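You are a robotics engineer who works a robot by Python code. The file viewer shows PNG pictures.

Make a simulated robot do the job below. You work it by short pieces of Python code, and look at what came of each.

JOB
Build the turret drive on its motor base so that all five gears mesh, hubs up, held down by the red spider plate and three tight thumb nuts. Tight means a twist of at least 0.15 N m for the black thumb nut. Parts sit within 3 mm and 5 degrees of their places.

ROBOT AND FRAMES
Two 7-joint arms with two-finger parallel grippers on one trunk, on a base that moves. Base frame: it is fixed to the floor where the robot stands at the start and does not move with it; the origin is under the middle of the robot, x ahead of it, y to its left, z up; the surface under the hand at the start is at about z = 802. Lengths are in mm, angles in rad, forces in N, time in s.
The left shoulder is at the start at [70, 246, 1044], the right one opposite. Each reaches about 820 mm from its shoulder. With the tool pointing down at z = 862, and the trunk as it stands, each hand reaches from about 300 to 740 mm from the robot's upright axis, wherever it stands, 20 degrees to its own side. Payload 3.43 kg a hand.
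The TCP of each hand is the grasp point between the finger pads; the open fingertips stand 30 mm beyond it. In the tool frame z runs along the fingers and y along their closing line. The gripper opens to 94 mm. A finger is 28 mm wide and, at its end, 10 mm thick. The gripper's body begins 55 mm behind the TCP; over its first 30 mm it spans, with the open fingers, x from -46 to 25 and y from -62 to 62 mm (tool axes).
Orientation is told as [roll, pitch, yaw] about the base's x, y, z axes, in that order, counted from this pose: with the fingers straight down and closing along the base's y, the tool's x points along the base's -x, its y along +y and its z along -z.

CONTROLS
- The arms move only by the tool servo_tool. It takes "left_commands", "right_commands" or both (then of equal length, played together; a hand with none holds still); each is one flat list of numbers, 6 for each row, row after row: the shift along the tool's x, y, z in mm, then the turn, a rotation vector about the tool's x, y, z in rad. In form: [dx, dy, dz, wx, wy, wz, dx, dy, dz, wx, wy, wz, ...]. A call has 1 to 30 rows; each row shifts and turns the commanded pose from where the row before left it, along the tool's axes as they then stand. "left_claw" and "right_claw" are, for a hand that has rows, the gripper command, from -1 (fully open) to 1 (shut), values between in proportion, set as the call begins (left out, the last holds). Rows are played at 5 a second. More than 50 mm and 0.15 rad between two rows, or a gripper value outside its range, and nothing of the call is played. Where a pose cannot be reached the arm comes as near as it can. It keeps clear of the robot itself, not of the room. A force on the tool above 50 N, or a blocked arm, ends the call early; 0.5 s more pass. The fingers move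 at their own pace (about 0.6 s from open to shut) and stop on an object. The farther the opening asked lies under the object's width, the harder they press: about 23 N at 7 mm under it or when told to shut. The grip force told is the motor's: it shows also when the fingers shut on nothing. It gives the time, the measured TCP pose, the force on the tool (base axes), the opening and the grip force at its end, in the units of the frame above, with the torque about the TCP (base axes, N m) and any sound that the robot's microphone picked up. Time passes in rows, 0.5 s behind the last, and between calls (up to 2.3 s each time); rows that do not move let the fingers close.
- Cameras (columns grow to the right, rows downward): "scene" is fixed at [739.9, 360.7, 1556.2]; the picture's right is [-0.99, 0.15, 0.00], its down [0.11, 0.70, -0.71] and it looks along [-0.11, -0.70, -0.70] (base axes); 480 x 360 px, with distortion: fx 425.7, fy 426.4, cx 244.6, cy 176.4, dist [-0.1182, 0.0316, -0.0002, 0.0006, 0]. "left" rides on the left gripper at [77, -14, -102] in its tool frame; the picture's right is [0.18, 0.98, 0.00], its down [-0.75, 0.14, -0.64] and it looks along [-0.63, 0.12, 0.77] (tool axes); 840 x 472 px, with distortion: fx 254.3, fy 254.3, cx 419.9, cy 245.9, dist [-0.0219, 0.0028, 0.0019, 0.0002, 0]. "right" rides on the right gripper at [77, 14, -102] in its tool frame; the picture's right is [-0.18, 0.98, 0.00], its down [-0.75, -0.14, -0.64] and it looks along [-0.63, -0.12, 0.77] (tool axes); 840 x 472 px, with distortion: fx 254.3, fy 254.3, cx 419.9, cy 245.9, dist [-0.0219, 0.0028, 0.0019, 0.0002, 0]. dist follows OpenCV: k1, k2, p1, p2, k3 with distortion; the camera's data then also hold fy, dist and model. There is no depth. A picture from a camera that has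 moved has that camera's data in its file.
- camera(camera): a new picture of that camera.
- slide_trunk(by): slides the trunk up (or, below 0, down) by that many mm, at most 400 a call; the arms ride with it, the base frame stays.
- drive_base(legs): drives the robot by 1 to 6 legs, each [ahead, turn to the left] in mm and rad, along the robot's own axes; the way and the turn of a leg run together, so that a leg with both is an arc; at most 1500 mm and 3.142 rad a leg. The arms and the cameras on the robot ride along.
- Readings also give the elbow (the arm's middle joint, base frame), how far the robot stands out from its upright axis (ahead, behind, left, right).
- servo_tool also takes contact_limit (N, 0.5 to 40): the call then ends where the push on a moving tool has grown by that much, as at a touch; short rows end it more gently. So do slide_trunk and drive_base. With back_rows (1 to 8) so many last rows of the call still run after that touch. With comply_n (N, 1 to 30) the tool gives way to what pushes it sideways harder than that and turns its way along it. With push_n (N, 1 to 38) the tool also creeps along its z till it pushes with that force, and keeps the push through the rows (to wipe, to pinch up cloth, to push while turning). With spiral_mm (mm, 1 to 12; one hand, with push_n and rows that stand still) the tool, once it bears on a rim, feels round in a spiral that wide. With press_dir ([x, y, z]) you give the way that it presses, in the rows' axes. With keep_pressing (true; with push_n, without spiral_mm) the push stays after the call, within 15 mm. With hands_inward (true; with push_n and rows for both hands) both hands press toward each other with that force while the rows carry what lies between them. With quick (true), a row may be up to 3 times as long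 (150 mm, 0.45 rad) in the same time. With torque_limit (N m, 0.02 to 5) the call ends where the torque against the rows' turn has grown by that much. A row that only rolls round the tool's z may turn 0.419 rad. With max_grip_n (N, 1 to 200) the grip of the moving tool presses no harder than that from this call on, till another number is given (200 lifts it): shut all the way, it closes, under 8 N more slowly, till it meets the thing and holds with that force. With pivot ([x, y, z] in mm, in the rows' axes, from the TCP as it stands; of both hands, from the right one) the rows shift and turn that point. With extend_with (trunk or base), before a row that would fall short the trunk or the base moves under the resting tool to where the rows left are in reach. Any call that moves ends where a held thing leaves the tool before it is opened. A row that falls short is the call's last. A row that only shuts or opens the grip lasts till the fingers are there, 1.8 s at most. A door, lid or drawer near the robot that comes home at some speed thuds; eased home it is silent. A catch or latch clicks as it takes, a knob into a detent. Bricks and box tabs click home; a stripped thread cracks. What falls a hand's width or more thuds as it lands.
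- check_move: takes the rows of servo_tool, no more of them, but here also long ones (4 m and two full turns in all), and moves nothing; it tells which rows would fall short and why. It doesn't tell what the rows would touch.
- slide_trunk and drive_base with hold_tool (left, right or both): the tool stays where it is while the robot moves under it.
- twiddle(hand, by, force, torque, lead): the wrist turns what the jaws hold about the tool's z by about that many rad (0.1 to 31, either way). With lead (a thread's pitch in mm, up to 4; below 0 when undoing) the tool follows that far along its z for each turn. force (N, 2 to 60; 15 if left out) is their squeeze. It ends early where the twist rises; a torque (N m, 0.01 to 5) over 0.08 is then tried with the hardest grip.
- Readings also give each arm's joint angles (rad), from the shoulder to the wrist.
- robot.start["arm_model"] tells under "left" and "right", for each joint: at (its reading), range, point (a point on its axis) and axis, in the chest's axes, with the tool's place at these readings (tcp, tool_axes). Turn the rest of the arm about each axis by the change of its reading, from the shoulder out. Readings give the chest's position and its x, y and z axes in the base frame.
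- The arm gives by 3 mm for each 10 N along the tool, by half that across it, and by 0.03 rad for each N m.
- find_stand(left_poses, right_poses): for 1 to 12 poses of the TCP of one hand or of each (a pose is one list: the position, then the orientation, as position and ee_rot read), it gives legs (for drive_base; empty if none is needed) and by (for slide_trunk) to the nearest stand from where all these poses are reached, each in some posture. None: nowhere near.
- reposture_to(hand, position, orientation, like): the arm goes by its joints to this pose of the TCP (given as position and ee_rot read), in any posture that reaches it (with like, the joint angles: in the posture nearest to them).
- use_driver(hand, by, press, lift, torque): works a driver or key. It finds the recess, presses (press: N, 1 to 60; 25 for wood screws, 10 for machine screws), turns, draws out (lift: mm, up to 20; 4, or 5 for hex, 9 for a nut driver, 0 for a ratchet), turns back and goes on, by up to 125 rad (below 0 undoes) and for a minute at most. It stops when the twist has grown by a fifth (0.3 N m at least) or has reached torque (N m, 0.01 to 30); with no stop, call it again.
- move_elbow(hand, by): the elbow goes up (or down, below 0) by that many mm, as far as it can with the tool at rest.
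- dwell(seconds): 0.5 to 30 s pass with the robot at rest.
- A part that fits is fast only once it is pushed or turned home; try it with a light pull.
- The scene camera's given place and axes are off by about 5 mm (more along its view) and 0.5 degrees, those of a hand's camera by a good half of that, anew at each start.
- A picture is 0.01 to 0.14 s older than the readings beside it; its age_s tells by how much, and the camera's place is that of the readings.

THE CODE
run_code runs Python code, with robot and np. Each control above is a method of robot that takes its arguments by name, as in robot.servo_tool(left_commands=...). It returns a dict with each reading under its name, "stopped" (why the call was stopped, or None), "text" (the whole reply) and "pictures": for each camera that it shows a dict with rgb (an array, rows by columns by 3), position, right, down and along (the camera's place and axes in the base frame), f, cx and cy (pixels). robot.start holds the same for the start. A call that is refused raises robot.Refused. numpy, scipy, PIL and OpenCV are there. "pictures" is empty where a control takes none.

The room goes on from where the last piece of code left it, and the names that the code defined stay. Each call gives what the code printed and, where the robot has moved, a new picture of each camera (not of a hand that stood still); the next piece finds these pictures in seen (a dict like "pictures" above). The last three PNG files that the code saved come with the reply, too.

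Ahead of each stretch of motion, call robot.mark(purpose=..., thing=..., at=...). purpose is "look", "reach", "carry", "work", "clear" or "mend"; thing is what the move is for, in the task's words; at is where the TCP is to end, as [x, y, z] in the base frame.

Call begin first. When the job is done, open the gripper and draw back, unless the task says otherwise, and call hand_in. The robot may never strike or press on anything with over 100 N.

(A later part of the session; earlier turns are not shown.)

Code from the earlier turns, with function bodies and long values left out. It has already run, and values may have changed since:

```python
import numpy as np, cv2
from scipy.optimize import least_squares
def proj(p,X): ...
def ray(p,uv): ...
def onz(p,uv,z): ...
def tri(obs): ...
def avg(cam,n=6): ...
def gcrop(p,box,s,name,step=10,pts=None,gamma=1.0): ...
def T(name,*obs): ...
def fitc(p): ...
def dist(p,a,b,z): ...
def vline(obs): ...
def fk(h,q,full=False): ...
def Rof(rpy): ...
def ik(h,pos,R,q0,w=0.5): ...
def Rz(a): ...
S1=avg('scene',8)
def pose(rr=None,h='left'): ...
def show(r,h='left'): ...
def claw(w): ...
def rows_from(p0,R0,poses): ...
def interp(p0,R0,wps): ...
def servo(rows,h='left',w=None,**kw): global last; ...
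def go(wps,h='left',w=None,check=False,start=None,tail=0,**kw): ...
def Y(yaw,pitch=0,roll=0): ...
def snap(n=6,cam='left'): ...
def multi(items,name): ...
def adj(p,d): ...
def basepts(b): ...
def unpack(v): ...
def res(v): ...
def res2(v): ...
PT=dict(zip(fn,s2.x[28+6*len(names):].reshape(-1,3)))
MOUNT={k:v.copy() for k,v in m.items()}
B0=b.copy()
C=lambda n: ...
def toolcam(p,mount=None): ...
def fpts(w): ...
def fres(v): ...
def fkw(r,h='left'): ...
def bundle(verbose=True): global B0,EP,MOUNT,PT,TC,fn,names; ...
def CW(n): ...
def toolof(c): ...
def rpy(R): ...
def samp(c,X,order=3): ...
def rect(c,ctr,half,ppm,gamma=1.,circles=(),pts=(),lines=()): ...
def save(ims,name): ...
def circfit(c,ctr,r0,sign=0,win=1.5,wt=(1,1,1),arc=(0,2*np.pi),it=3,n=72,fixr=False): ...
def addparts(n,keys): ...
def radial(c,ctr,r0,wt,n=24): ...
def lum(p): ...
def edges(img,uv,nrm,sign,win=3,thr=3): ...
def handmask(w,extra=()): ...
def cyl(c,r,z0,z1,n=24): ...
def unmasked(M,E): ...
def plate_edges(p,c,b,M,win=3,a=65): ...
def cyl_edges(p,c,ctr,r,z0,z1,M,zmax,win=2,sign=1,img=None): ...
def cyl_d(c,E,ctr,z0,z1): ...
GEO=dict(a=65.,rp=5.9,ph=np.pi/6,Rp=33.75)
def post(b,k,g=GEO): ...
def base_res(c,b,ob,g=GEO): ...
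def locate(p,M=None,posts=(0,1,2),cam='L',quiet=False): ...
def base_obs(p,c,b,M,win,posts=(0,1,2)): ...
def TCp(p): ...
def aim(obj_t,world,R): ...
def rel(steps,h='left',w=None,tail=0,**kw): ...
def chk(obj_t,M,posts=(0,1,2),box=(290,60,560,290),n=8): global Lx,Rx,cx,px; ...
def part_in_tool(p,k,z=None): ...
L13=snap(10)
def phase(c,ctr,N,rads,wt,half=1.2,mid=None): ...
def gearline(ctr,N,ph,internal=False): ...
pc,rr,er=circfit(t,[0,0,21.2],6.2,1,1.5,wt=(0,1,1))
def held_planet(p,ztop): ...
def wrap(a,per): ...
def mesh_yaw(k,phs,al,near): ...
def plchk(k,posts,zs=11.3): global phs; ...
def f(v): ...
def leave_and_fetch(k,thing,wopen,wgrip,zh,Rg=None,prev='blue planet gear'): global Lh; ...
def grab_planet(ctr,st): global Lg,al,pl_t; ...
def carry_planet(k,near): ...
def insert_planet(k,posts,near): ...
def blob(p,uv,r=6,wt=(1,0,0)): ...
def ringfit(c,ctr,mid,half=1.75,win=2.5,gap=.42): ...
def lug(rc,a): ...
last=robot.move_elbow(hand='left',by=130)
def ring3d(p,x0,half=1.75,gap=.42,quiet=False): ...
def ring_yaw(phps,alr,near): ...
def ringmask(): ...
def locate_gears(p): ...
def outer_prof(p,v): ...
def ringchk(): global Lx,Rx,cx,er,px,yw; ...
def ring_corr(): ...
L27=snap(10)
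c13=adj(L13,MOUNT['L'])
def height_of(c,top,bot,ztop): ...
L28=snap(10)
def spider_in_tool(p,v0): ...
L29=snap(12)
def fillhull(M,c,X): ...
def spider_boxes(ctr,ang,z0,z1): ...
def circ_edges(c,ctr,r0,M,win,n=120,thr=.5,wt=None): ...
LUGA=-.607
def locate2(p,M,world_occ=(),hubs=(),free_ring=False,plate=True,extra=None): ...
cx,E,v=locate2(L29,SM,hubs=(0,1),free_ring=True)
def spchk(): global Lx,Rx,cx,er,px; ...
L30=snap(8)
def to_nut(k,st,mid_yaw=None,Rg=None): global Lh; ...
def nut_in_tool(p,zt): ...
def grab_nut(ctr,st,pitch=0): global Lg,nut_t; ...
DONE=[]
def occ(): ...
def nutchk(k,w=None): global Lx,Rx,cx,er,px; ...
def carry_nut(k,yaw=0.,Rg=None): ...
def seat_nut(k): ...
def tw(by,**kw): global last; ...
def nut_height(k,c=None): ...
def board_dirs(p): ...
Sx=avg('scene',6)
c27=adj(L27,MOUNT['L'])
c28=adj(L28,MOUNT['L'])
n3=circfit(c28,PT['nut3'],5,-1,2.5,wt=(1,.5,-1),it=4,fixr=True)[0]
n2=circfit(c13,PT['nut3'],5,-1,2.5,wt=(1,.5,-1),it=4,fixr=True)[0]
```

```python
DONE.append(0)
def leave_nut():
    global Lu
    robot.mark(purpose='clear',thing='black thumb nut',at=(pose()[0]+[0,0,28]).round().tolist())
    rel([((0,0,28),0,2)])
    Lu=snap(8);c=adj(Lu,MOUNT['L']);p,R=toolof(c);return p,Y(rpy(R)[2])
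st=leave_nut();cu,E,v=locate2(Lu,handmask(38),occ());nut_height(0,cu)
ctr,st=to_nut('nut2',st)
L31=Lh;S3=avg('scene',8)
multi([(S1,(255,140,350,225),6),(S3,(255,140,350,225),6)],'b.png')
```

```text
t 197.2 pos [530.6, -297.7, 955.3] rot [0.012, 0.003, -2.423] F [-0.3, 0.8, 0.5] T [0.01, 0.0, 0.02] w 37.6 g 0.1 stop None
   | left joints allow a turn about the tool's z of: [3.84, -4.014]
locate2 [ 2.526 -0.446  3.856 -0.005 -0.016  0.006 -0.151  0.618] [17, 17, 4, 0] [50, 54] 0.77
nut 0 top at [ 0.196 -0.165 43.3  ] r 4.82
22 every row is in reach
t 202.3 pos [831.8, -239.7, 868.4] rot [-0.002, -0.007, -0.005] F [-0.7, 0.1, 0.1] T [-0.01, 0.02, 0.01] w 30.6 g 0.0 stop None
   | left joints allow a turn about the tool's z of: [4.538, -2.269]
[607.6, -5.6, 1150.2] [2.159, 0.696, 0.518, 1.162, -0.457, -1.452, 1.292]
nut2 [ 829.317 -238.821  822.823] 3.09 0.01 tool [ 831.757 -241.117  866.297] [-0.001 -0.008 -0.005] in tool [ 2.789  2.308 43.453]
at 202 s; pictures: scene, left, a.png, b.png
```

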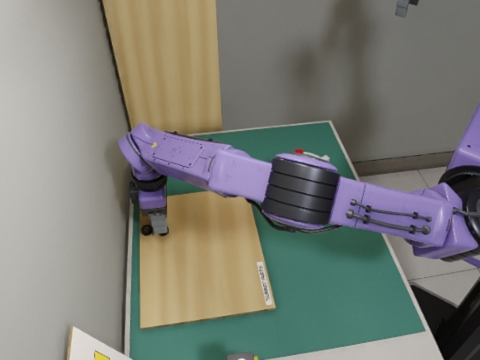

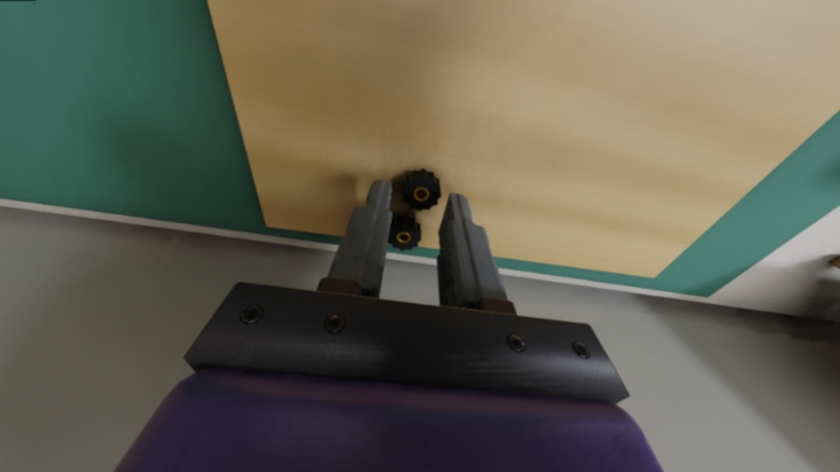

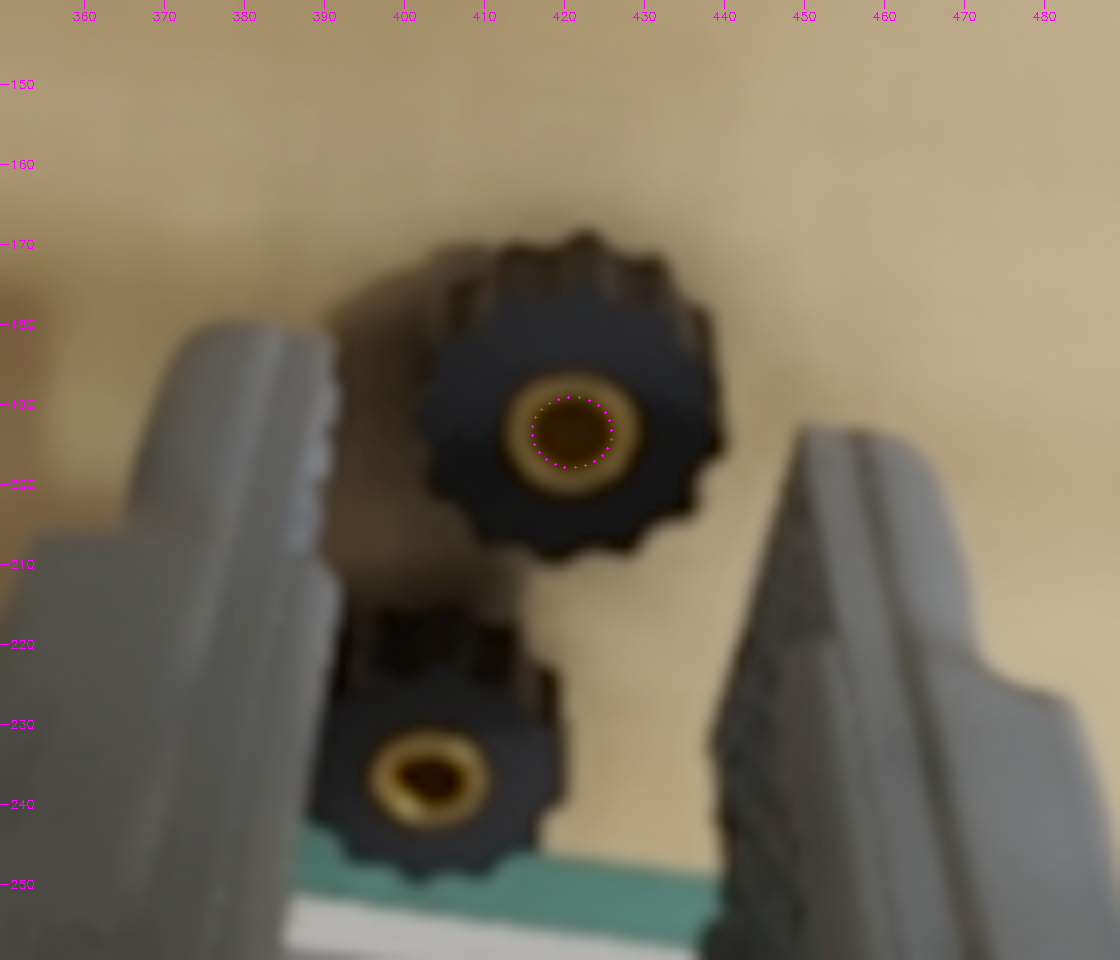

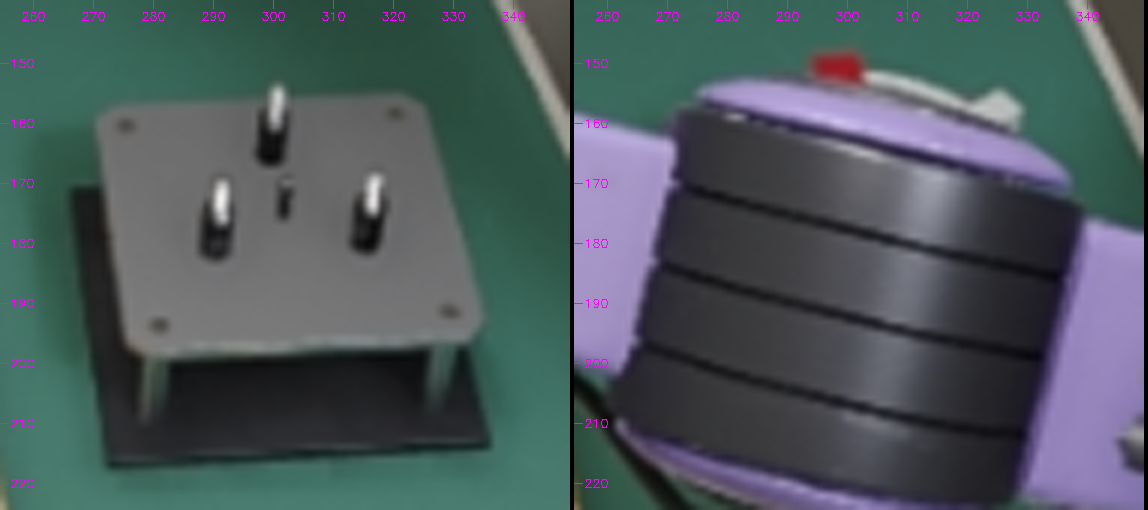

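```python
grab_nut(ctr,st)
assert 22<last['left_width']<25
carry_nut(2,-.1)
nut_in_tool(Lx,nut_t[2]-12)
```

```text
phase deg [3.2 3.3 3.5] amp [14.9 16.2 13.6]
grip yaw -0.2034790120445416
t 204.1 pos [829.8, -237.0, 844.6] rot [-0.005, -0.008, -0.202] F [0.6, -0.3, 0.3] T [0.01, 0.03, -0.04] w 30.6 g 0.0 stop None
   | left joints allow a turn about the tool's z of: [4.363, -2.618]
t 204.8 pos [829.9, -237.0, 844.3] rot [-0.005, -0.008, -0.202] F [0.5, -0.8, -0.2] T [0.01, -0.03, 0.0] w 23.4 g 23.2 stop None
   | left_mean force: [0.0, 0.21, -0.07]
   | right_mean force: [0.0, 0.23, -0.23]
   | left joints allow a turn about the tool's z of: [4.363, -2.618]
zt 20.698699437630466
nut in tool (array([-0.53 , -0.147, 20.699]), np.float64(4.949312690036878), np.float64(0.08596724751110862)) (array([-0.4  , -0.2  , 20.699]), np.float64(3.219927673484746), np.float64(0.08965948323504946))
14 every row is in reach
t 208.2 pos [497.4, -344.3, 940.2] rot [0.001, 0.008, -0.1] F [-0.5, 0.6, -0.5] T [0.03, -0.01, -0.01] w 23.4 g 22.9 stop None
   | left_mean force: [0.48, -0.1, -0.06]
   | right_mean force: [0.22, -0.06, 0.07]
   | left joints allow a turn about the tool's z of: [6.109, -1.745]
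[517.4, -38.7, 1268.1] [2.588, 0.377, 0.716, 1.948, -0.356, -1.276, 1.946]
locate2 [ 0.112 -1.898  0.382  0.001 -0.008  0.015 -0.151  0.621] [0, 6, 19, 12] [40, 55] 0.51
[ 494.66  -344.716  938.14 ] [ 0.003  0.008 -0.118] ERR [-0.308  0.771 44.132]
nut in tool (array([-0.476, -0.186, 20.699]), np.float64(4.935482565469785), np.float64(0.009337988178939494)) (array([-0.425, -0.237, 20.699]), np.float64(3.197611714228761), np.float64(0.0765170434048017))
at 208 s; pictures: scene, left, a.png, b.png
```

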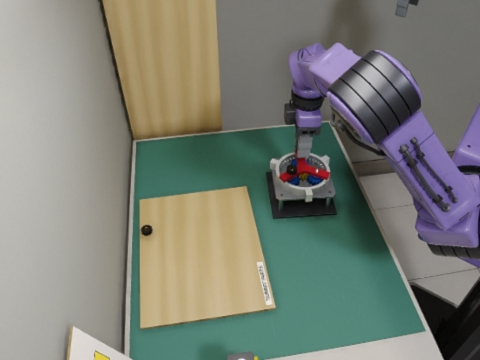

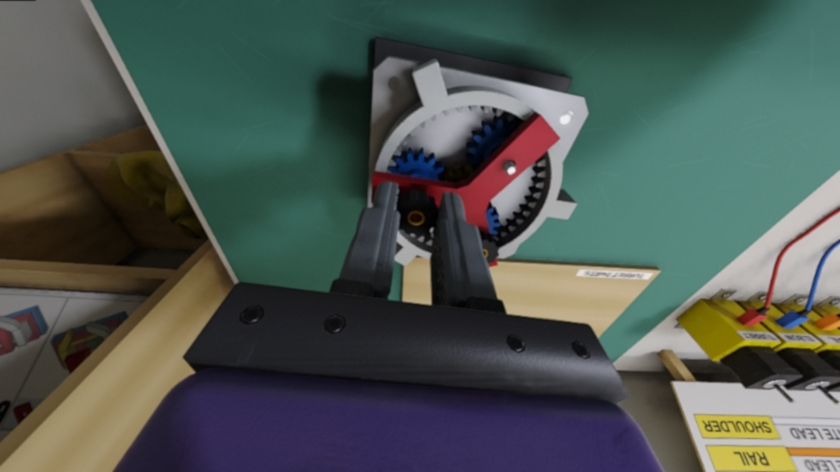

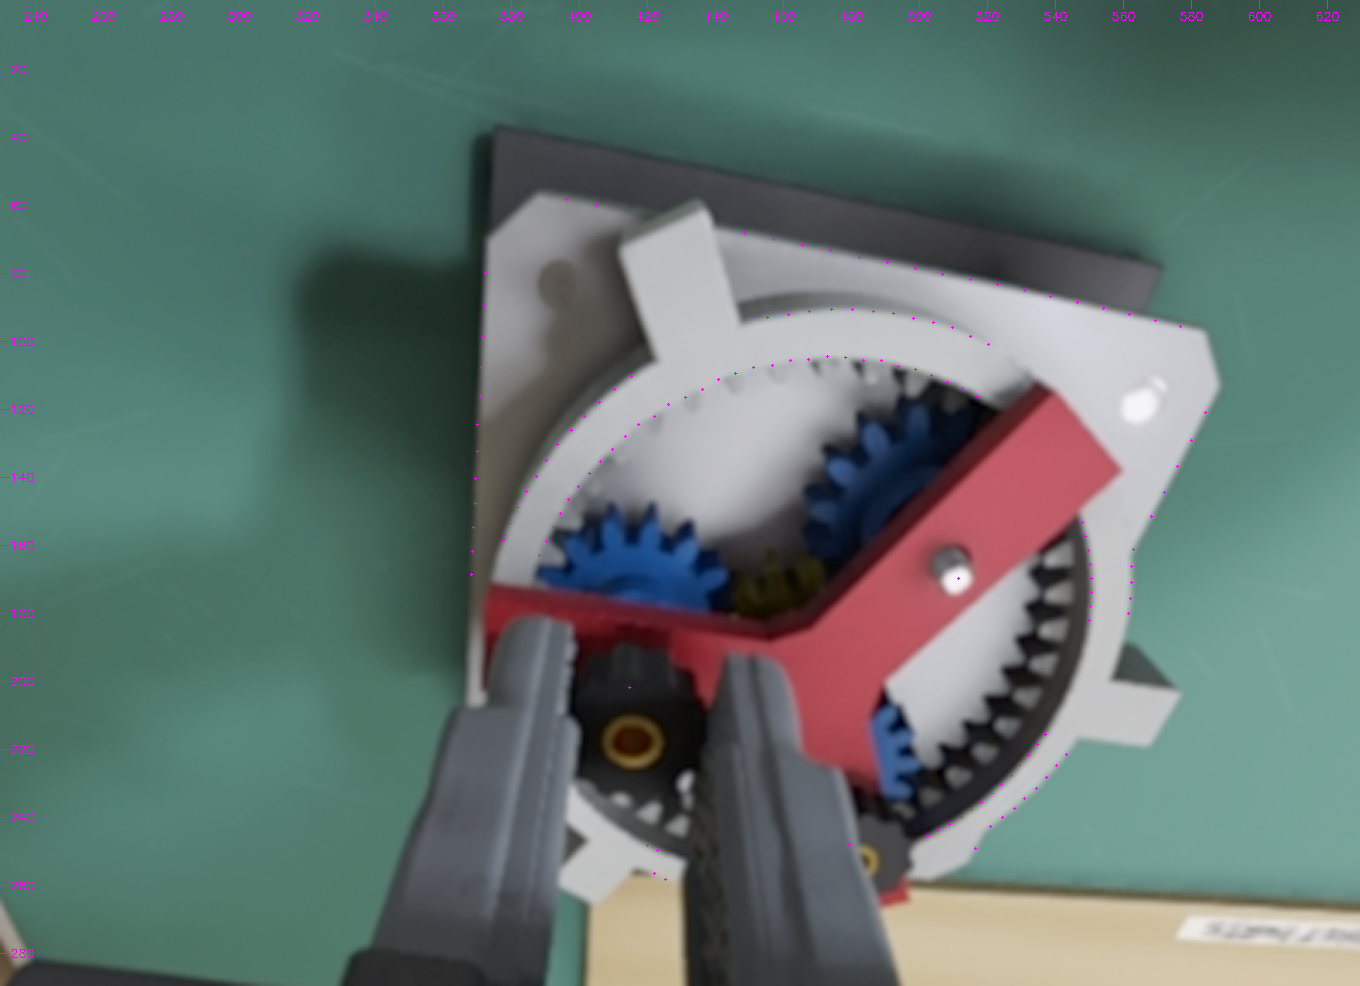

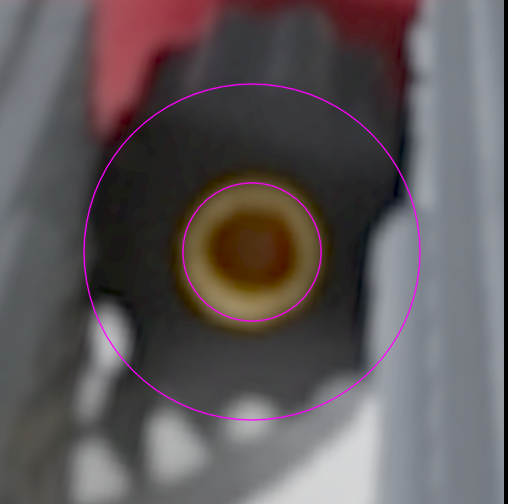

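```python
S4=avg('scene',10)
multi([(S1,(255,140,350,225),6),(S4,(255,140,350,225),6)],'b.png')
cs=CW('S0')
def foot(p):
    o=[]
    for a,b in(((274,216.9),(334,214.1)),((266.8,174),(271.7,214))):
        uv=np.linspace(a,b,40);d=np.gradient(uv,axis=0);nr=np.c_[d[:,1],-d[:,0]];nr/=np.linalg.norm(nr,axis=1,keepdims=True)
        E,ok=edges(p['rgb'][:,:,1].astype(float),uv,nr,0,2,3);P=(onz(cs,E[ok],804)-B0[:3])@Rz(B0[3]);i=0 if not o else 1
        o.append(np.polyfit(P[:,i],P[:,1-i],1))
    return np.array(o)
print(foot(S1),foot(S4),foot(S4)-foot(S1))
B00=B0.copy();B0[3]+=.019;B0[:2]+=[1.0,1.2];LUGA+=.019
SPW=spider_boxes(B0,B0[3]+GEO['ph'],B0[2]+22,B0[2]+30)
cx,E,v=locate2(Lx,handmask(23.4,[cyl([0,0],14,19,36)]),occ(),free_ring=True)
_=locate2(Lu,handmask(38),occ(),free_ring=True)
px,Rx=toolof(cx);print(px+Rx@nut_t-post(B0,2),rpy(Rx),proj(cx,post(B0,1)+[0,0,38]))
gcrop(Lx,(490,150,530,190),14,'a.png',pts=proj(cx,cyl(post(B0,1),2.5,B0[2]+38,B0[2]+38)),step=5)
```

```text
[[ 0.003 75.914]
 [ 0.    75.214]] [[ 0.018 76.994]
 [-0.015 76.136]] [[ 0.015  1.08 ]
 [-0.015  0.923]]
locate2 [ 0.765 -0.363  1.07   0.001 -0.    -0.003 -0.206  0.988] [0, 6, 19, 11] [41, 56] 0.48
locate2 [-0.696  0.047  2.349  0.001  0.001 -0.004 -0.606  0.274] [17, 17, 4, 0] [49, 54] 0.48
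[-0.369  1.186 44.614] [-0.003  0.006 -0.099] [[510.498 169.679]]
at 208 s; pictures: b.png, a.png
```

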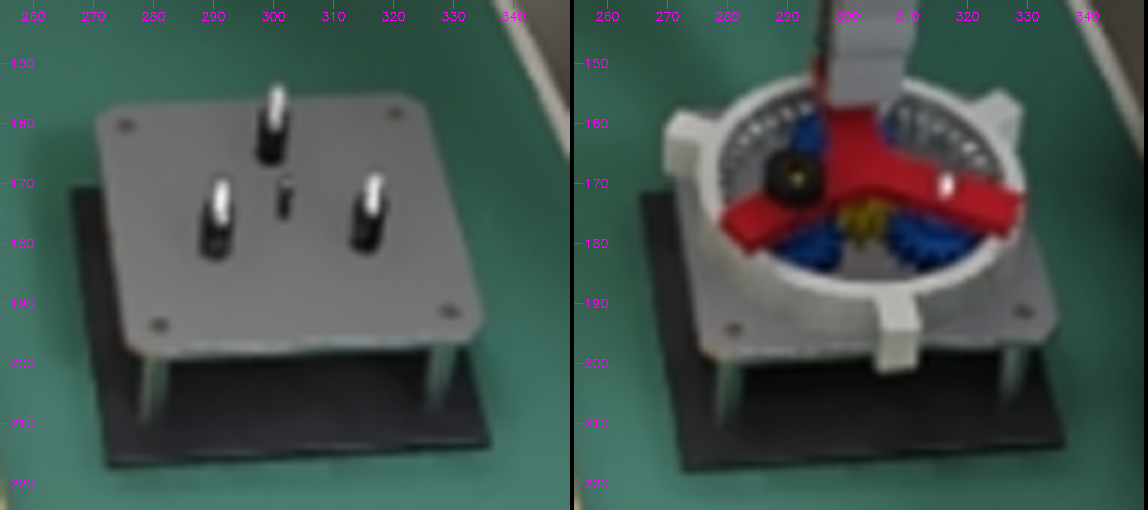

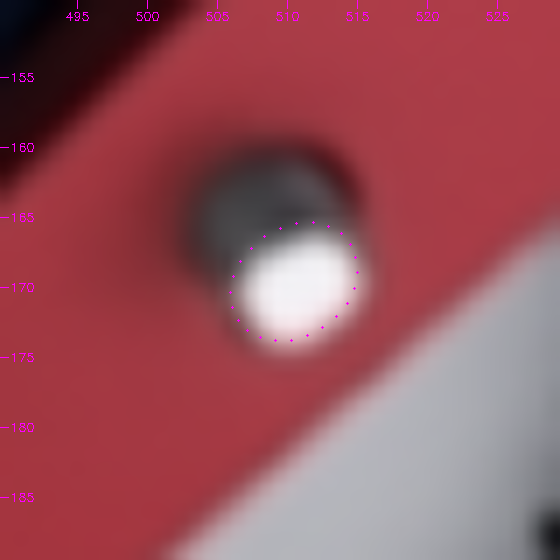

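```python
B0[3]=B00[3]+.016;RO=np.array([-.22,.9]);SPW=spider_boxes(B0,B0[3]+GEO['ph'],B0[2]+22,B0[2]+30)
nut_t[:2]=[-.47,-.19]
nutchk(2)
def seat_nut(k):
    rel([((-er[0]*.8,-er[1]*.8,min(0,40-er[2])),0,2)],contact_limit=3,tail=1);nutchk(k)
    if np.hypot(*er[:2])>1.3:
        rel([((-er[0]*.7,-er[1]*.7,min(0,39.7-er[2])),0,1)],contact_limit=3,tail=1);nutchk(k)
    assert np.hypot(*er[:2])<1.3
    rel([((-er[0]*.65,-er[1]*.65,-.7),0,1),((0,0,-9),0,12)],contact_limit=3.5);nutchk(k)
seat_nut(2)
nut_in_tool(Lx,nut_t[2]-12)
```

```text
locate2 [ 0.829 -0.524  1.046  0.001 -0.002 -0.    -0.22   0.9  ] [0, 6, 19, 11] [43, 57] 0.49
[ 496.087 -343.102  938.545] [-0.002  0.006 -0.102] ERR [-0.457  1.049 44.538]
t 209.0 pos [496.4, -345.0, 935.6] rot [0.001, 0.004, -0.103] F [-0.1, 0.0, -0.5] T [0.01, -0.01, -0.03] w 23.4 g 22.8 stop None
   | left joints allow a turn about the tool's z of: [6.109, -1.745]
locate2 [ 1.326  0.16   0.593  0.001 -0.001 -0.001 -0.22   0.9  ] [0, 6, 19, 11] [42, 56] 0.49
[ 496.514 -343.273  934.37 ] [ 0.     0.006 -0.102] ERR [-0.019  0.931 40.363]
t 211.0 pos [495.2, -345.5, 934.0] rot [0.002, 0.004, -0.104] F [0.4, -0.3, 0.4] T [0.01, -0.03, -0.07] w 23.4 g 22.7 stop stopped in row 8 (left hand): the force on the tool changed by as much as was asked; the commanded pose now lies on the row's line, as far along as the tool got
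   | left joints allow a turn about the tool's z of: [6.109, -1.745]
   | stopped in row 8 (left hand): the force on the tool changed by as much as was asked; the commanded pose now lies on the row's line, as far along as the tool got
locate2 [ 1.13  -0.291 -0.414  0.002 -0.003 -0.001 -0.22   0.9  ] [0, 6, 19, 11] [41, 55] 0.51
[ 495.736 -344.215  931.944] [-0.001  0.006 -0.102] ERR [-0.801 -0.046 37.937]
nut in tool (array([-0.483, -0.183, 20.699]), np.float64(4.923815951834884), np.float64(0.006456045405231592)) (array([-0.416, -0.206, 20.699]), np.float64(3.121683587663092), np.float64(0.08215986789259522))
at 211 s; pictures: scene, left, a.png, b.png
```

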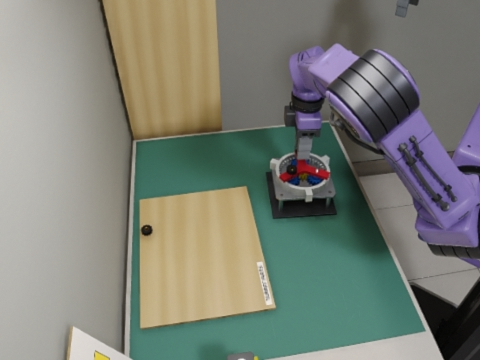

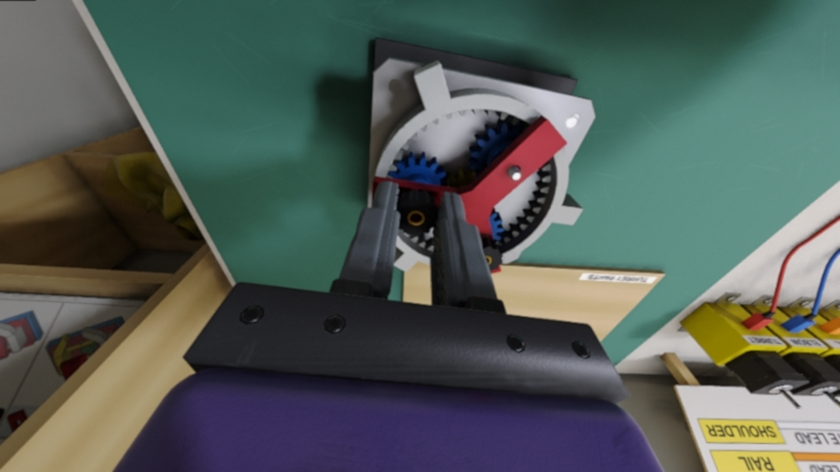

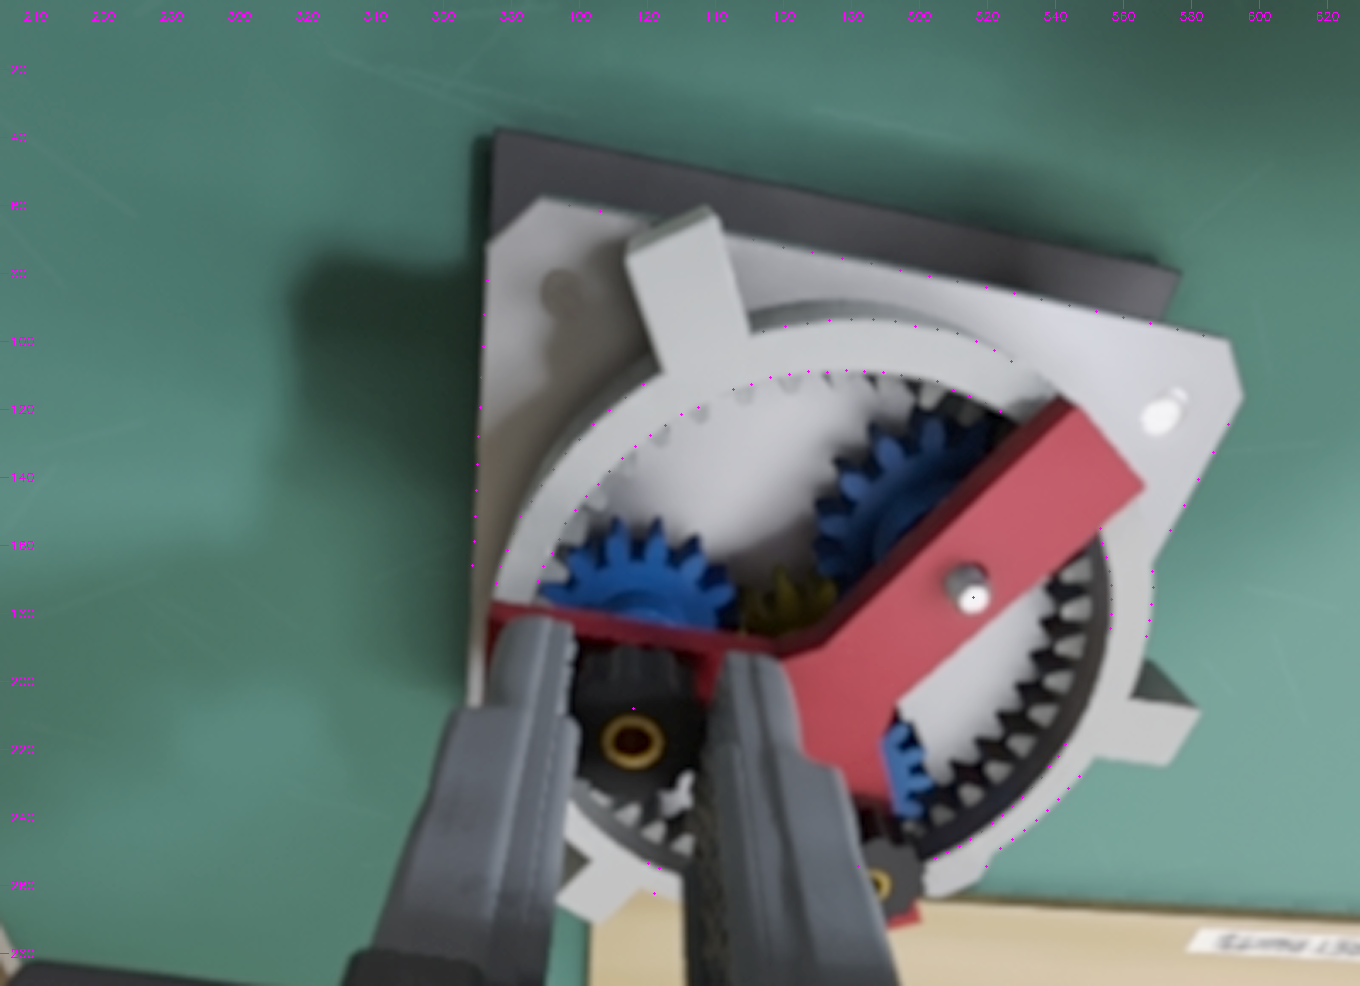

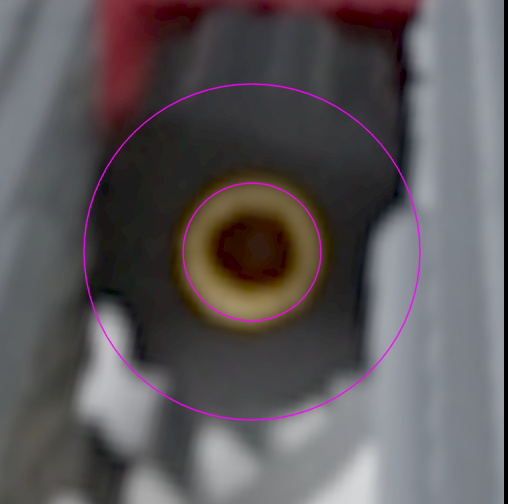

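```python
rel([((-er[0],-er[1],0),0,1),((0,0,-7),0,10)],contact_limit=3.5);nutchk(2)
nut_in_tool(Lx,nut_t[2]-12)
```

```text
t 212.7 pos [496.3, -345.6, 933.1] rot [0.0, 0.004, -0.104] F [0.2, 0.6, -0.3] T [0.03, -0.01, 0.0] w 23.4 g 23.5 stop stopped in row 6 (left hand): the force on the tool changed by as much as was asked; the commanded pose now lies on the row's line, as far along as the tool got
   | left joints allow a turn about the tool's z of: [6.109, -1.745]
   | stopped in row 6 (left hand): the force on the tool changed by as much as was asked; the commanded pose now lies on the row's line, as far along as the tool got
locate2 [ 0.904 -1.596  2.019  0.003 -0.002 -0.001 -0.221  0.9  ] [0, 6, 19, 11] [42, 54] 0.49
[ 496.481 -344.332  930.943] [-0.002  0.007 -0.101] ERR [-0.093 -0.18  36.936]
nut in tool (array([-0.79 , -0.215, 20.699]), np.float64(4.965887751374361), np.float64(0.08848901379923735)) (array([-0.716, -0.234, 20.699]), np.float64(3.1144254459522047), np.float64(0.018008060882771515))
at 213 s; pictures: scene, a.png, b.png
```

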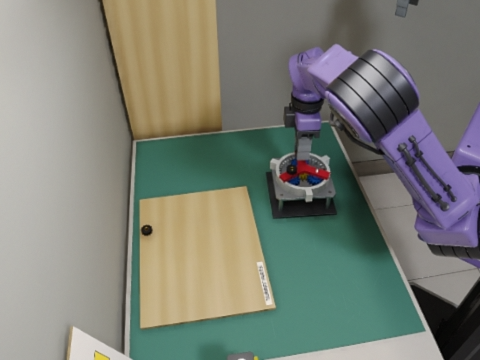

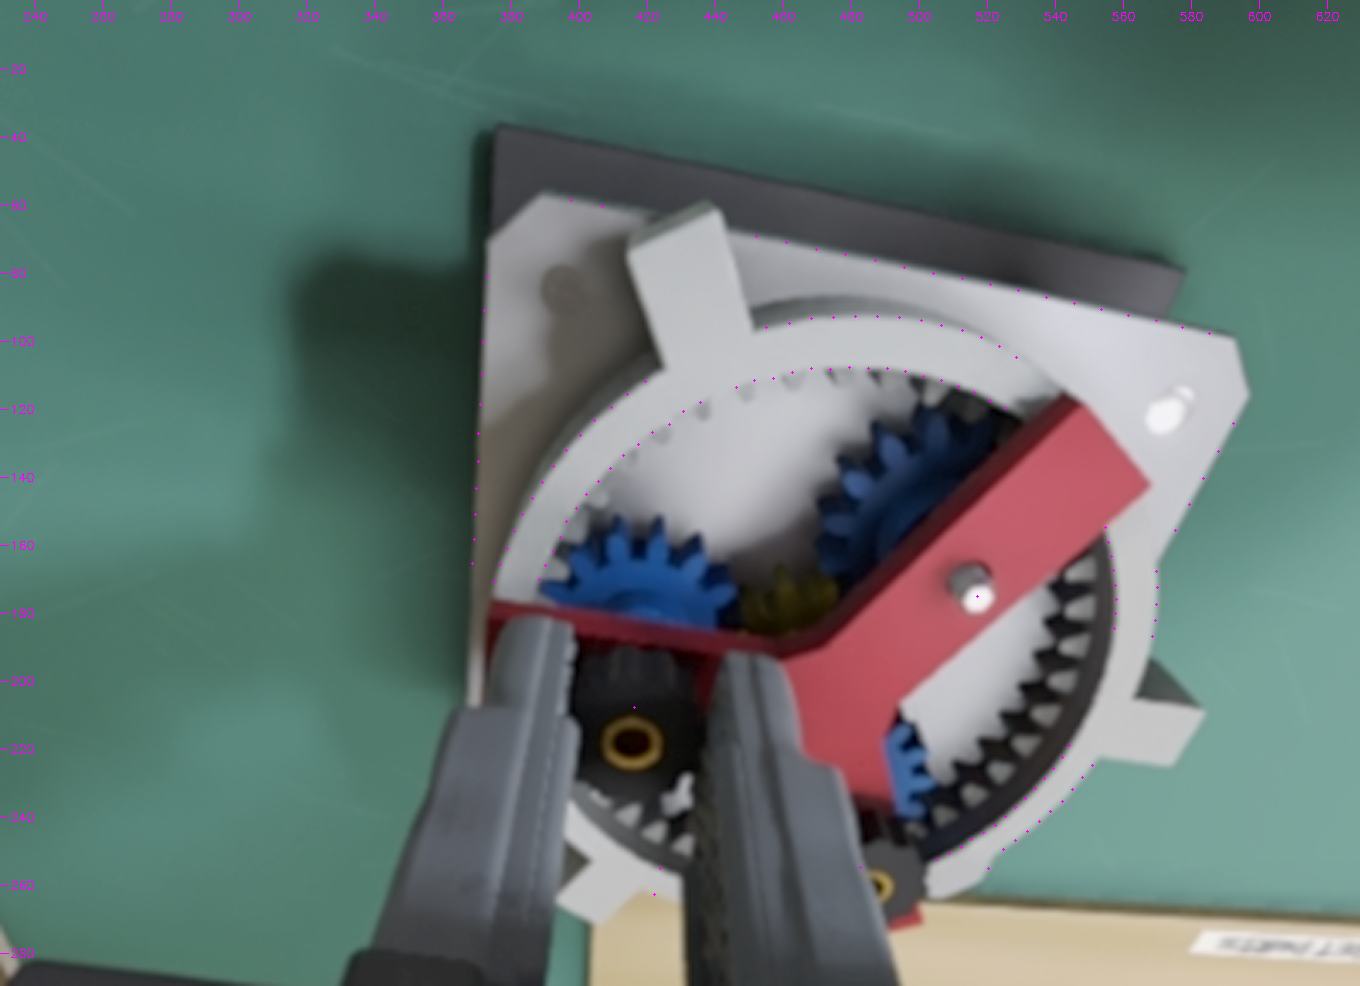

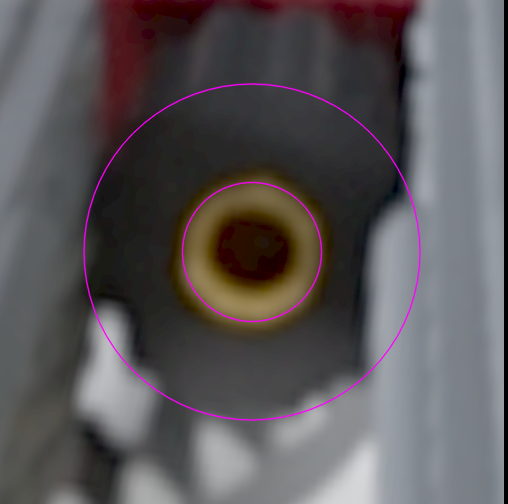

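```python
robot.mark(purpose='work',thing='black thumb nut',at=(post(B0,2)+[0,0,64]).round().tolist())
servo([0,0,0,0,0,.149]*21,push_n=3.5,pivot=[-.8,0,30],torque_limit=.15)
print(last['left_joint angles'],last['left_elbow'])
nutchk(2);nut_in_tool(Lx,nut_t[2]-12);nut_height(2)
```

```text
t 217.5 pos [499.0, -345.8, 930.8] rot [0.002, -0.002, 3.055] F [4.0, 0.0, 2.3] T [0.05, -0.15, 0.01] w 23.4 g 23.4 stop None
   | left joints allow a turn about the tool's z of: [2.967, -4.887]
[2.101, 0.66, 1.225, 1.95, -0.665, -1.705, -0.744] [601.7, -28.1, 1161.5]
locate2 [-0.763  1.167  2.247 -0.     0.    -0.003 -0.223  0.9  ] [18, 7, 1, 9] [50, 56] 0.51
[ 497.534 -344.592  929.109] [-0.    -0.002  3.059] ERR [ 0.229  0.07  35.106]
nut in tool (array([-0.858, -0.187, 20.699]), np.float64(4.965463893069191), np.float64(0.09727553686512191)) (array([-0.695, -0.139, 20.699]), np.float64(3.0976555936982497), np.float64(0.09667715650534259))
nut 2 top at [-0.013  0.089 47.3  ] r 5.09
at 217 s; pictures: scene, left, a.png, b.png
```

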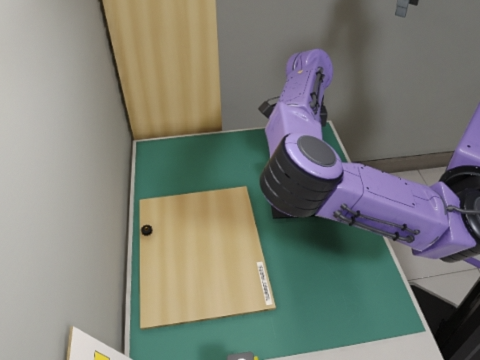

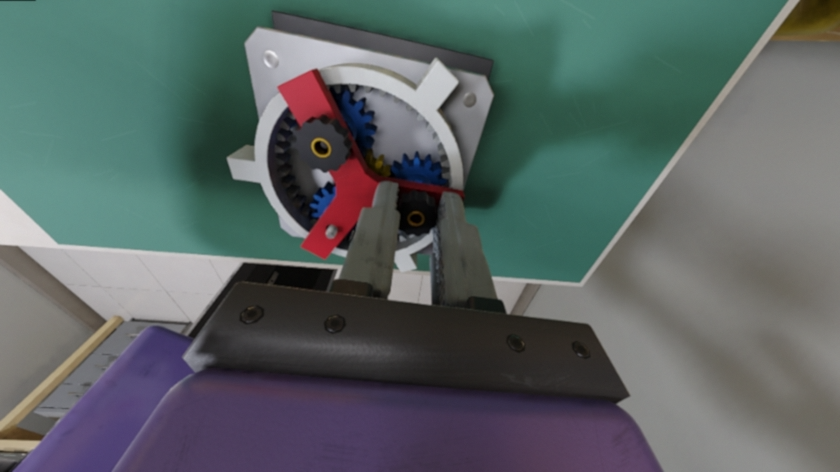

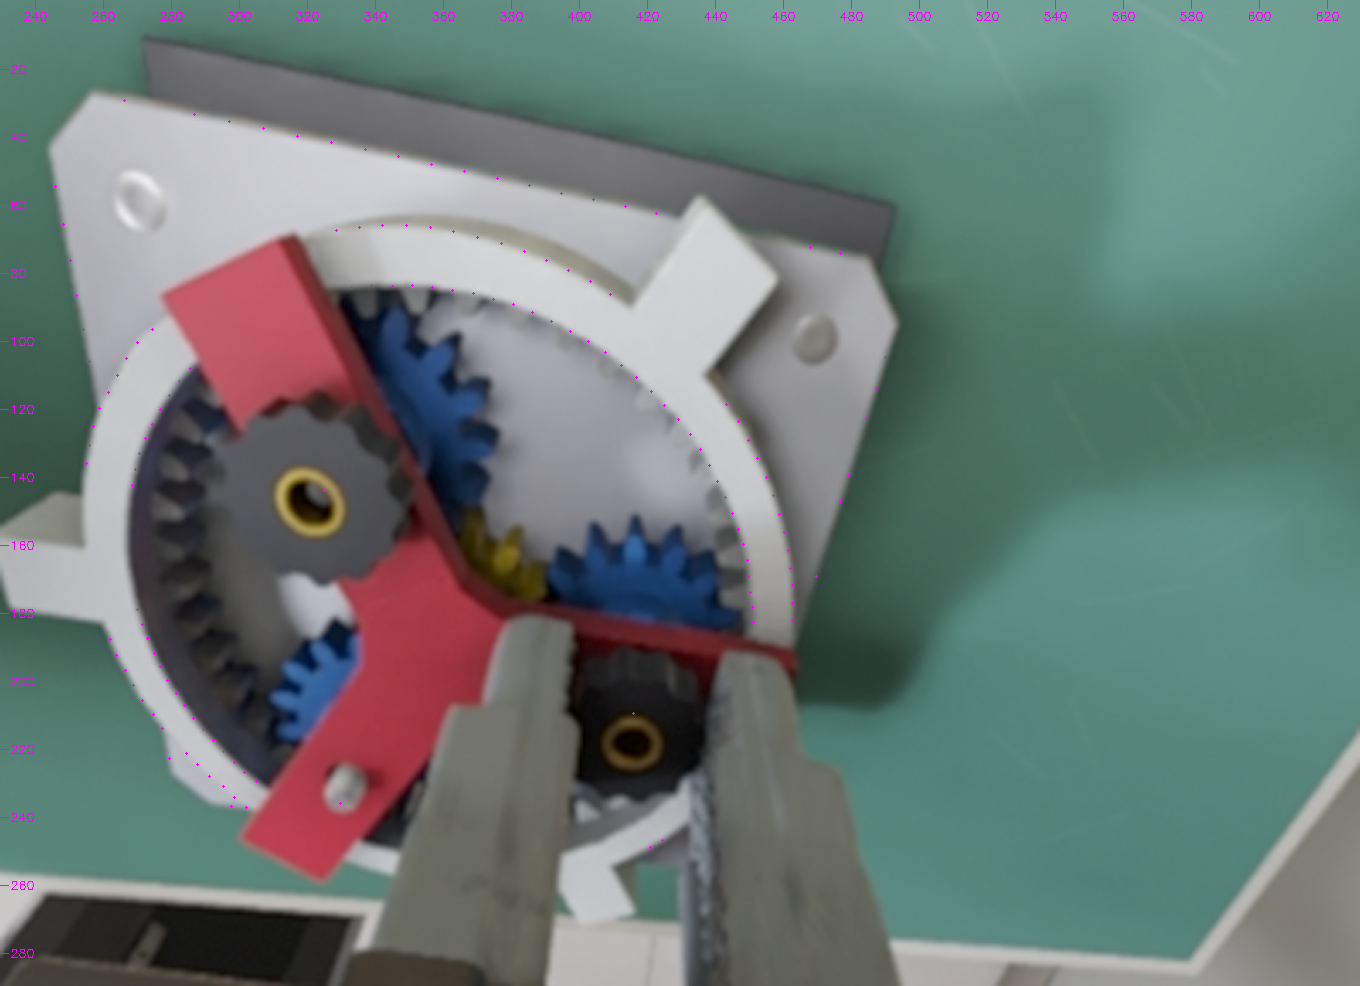

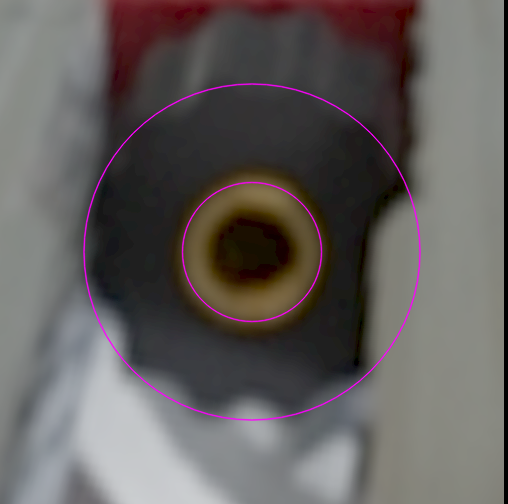

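```python
nut_height(0)
tw(30,lead=1,torque=.25)
nutchk(2);nut_height(2);nut_height(0)
```

```text
nut 0 top at [ 0.218  0.227 44.   ] r 4.68
t 282.1 pos [497.3, -345.6, 926.8] rot [-0.003, -0.015, -2.797] F [-1.1, 0.2, -0.2] T [0.0, 0.03, 0.0] w 37.5 g 0.0 stop the twist at the wrist rose to the torque asked for
   | left_mean force: [0.14, 0.38, 0.04]
   | right_mean force: [0.28, -0.15, -0.12]
   | fingers rolled: 22.462
   | strokes: 11
   | stopped: the twist at the wrist rose to the torque asked for
[2.407, 0.511, 0.88, 1.95, -0.525, -1.396, -0.576] [558.8, -32.4, 1230.2]
locate2 [-0.37  -1.268  0.102 -0.002 -0.    -0.    -0.222  0.9  ] [12, 4, 3, 10] [53, 60] 0.45
[ 496.327 -345.095  925.043] [-0.005 -0.017 -2.797] ERR [-1.526 -0.692 31.052]
nut 2 top at [-0.036  0.057 43.65 ] r 4.88
nut 0 top at [ 0.062  0.199 42.85 ] r 4.62
at 282 s; pictures: scene, left, a.png
```

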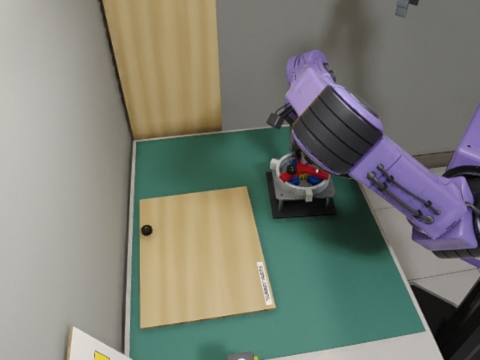

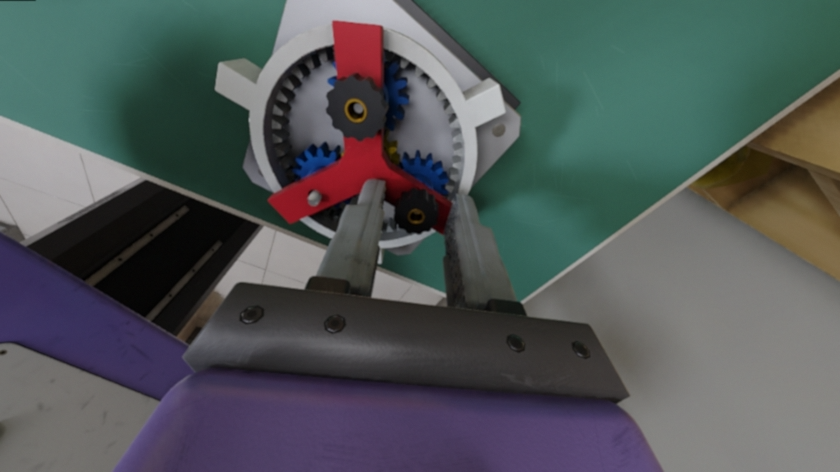

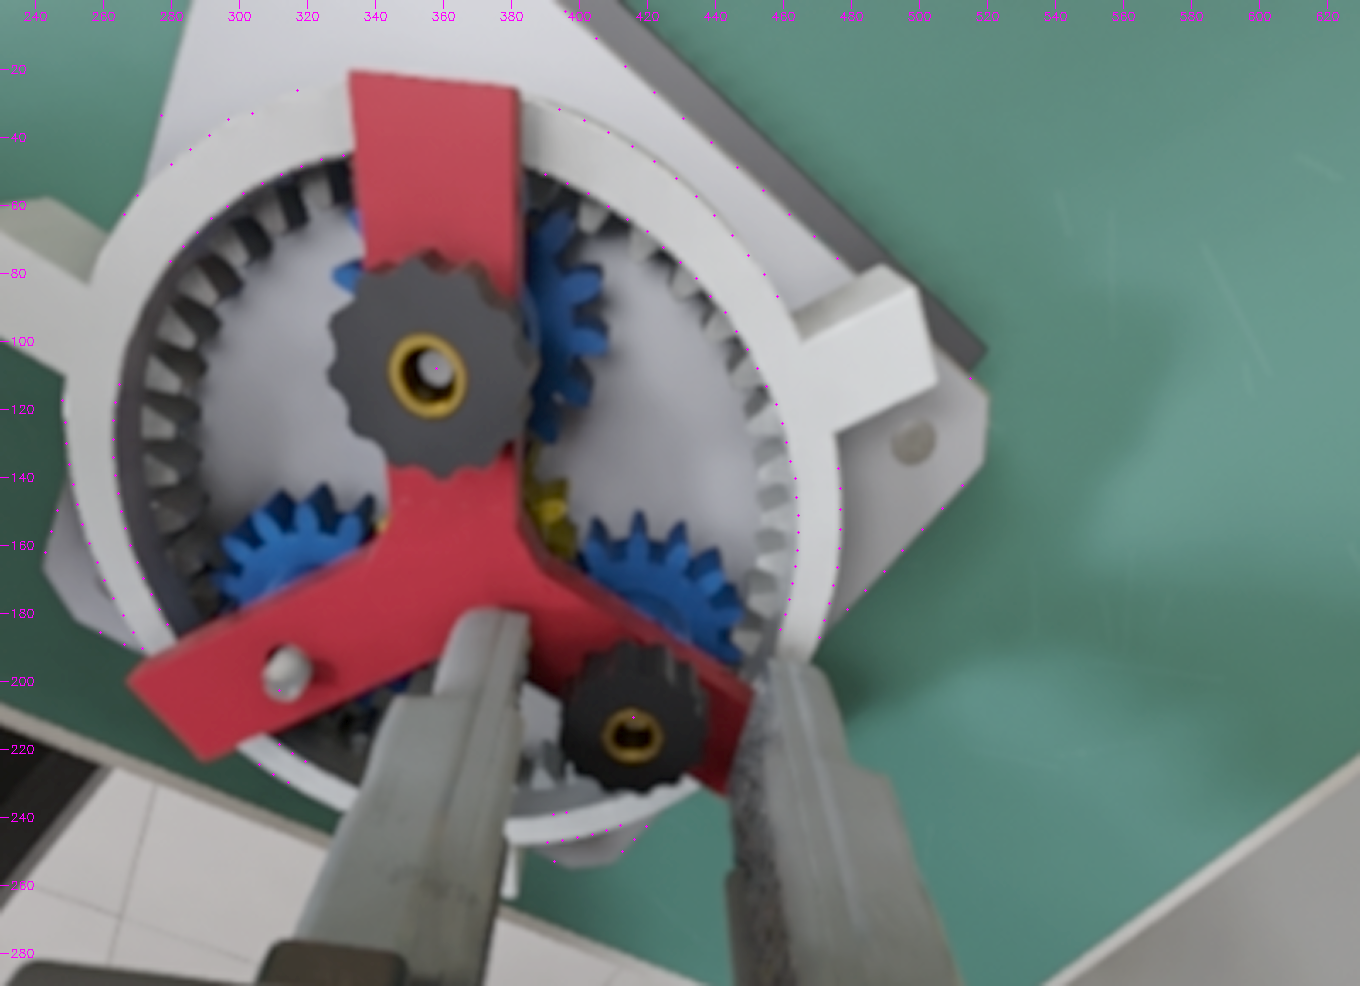

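```python
DONE.append(2)
c0=CW('L0')
print('left wall foot',onz(c0,[(703,209.5),(760,153),(810,104)],0).round())
for uv in((717,220.3),(780,259),(838,294)):
    d=ray(c0,uv)[0];print([(y,(c0['position']+d*(y-c0['position'][1])/d[1]).round().tolist()) for y in(1812,)])
W=np.array([831.8,-239.7,868.4+190])
gcrop(S3,(100,105,200,250),7,'a.png',pts=proj(cs,[W+[dx,0,0] for dx in range(0,101,10)]+[W+[dx,0,-100] for dx in range(0,101,10)]))
gcrop(L29,(560,230,760,400),6,'b.png',gamma=.7)
gcrop(L27,(760,60,840,160),8,'c.png',gamma=.7)
```

```text
left wall foot [[ 918. 1799.    0.]
 [ 577. 1791.    0.]
 [ 350. 1787.   -0.]]
[(1812, [929.0, 1812.0, 92.0])]
[(1812, [923.0, 1812.0, 418.0])]
[(1812, [917.0, 1812.0, 628.0])]
at 282 s; pictures: a.png, b.png, c.png
```

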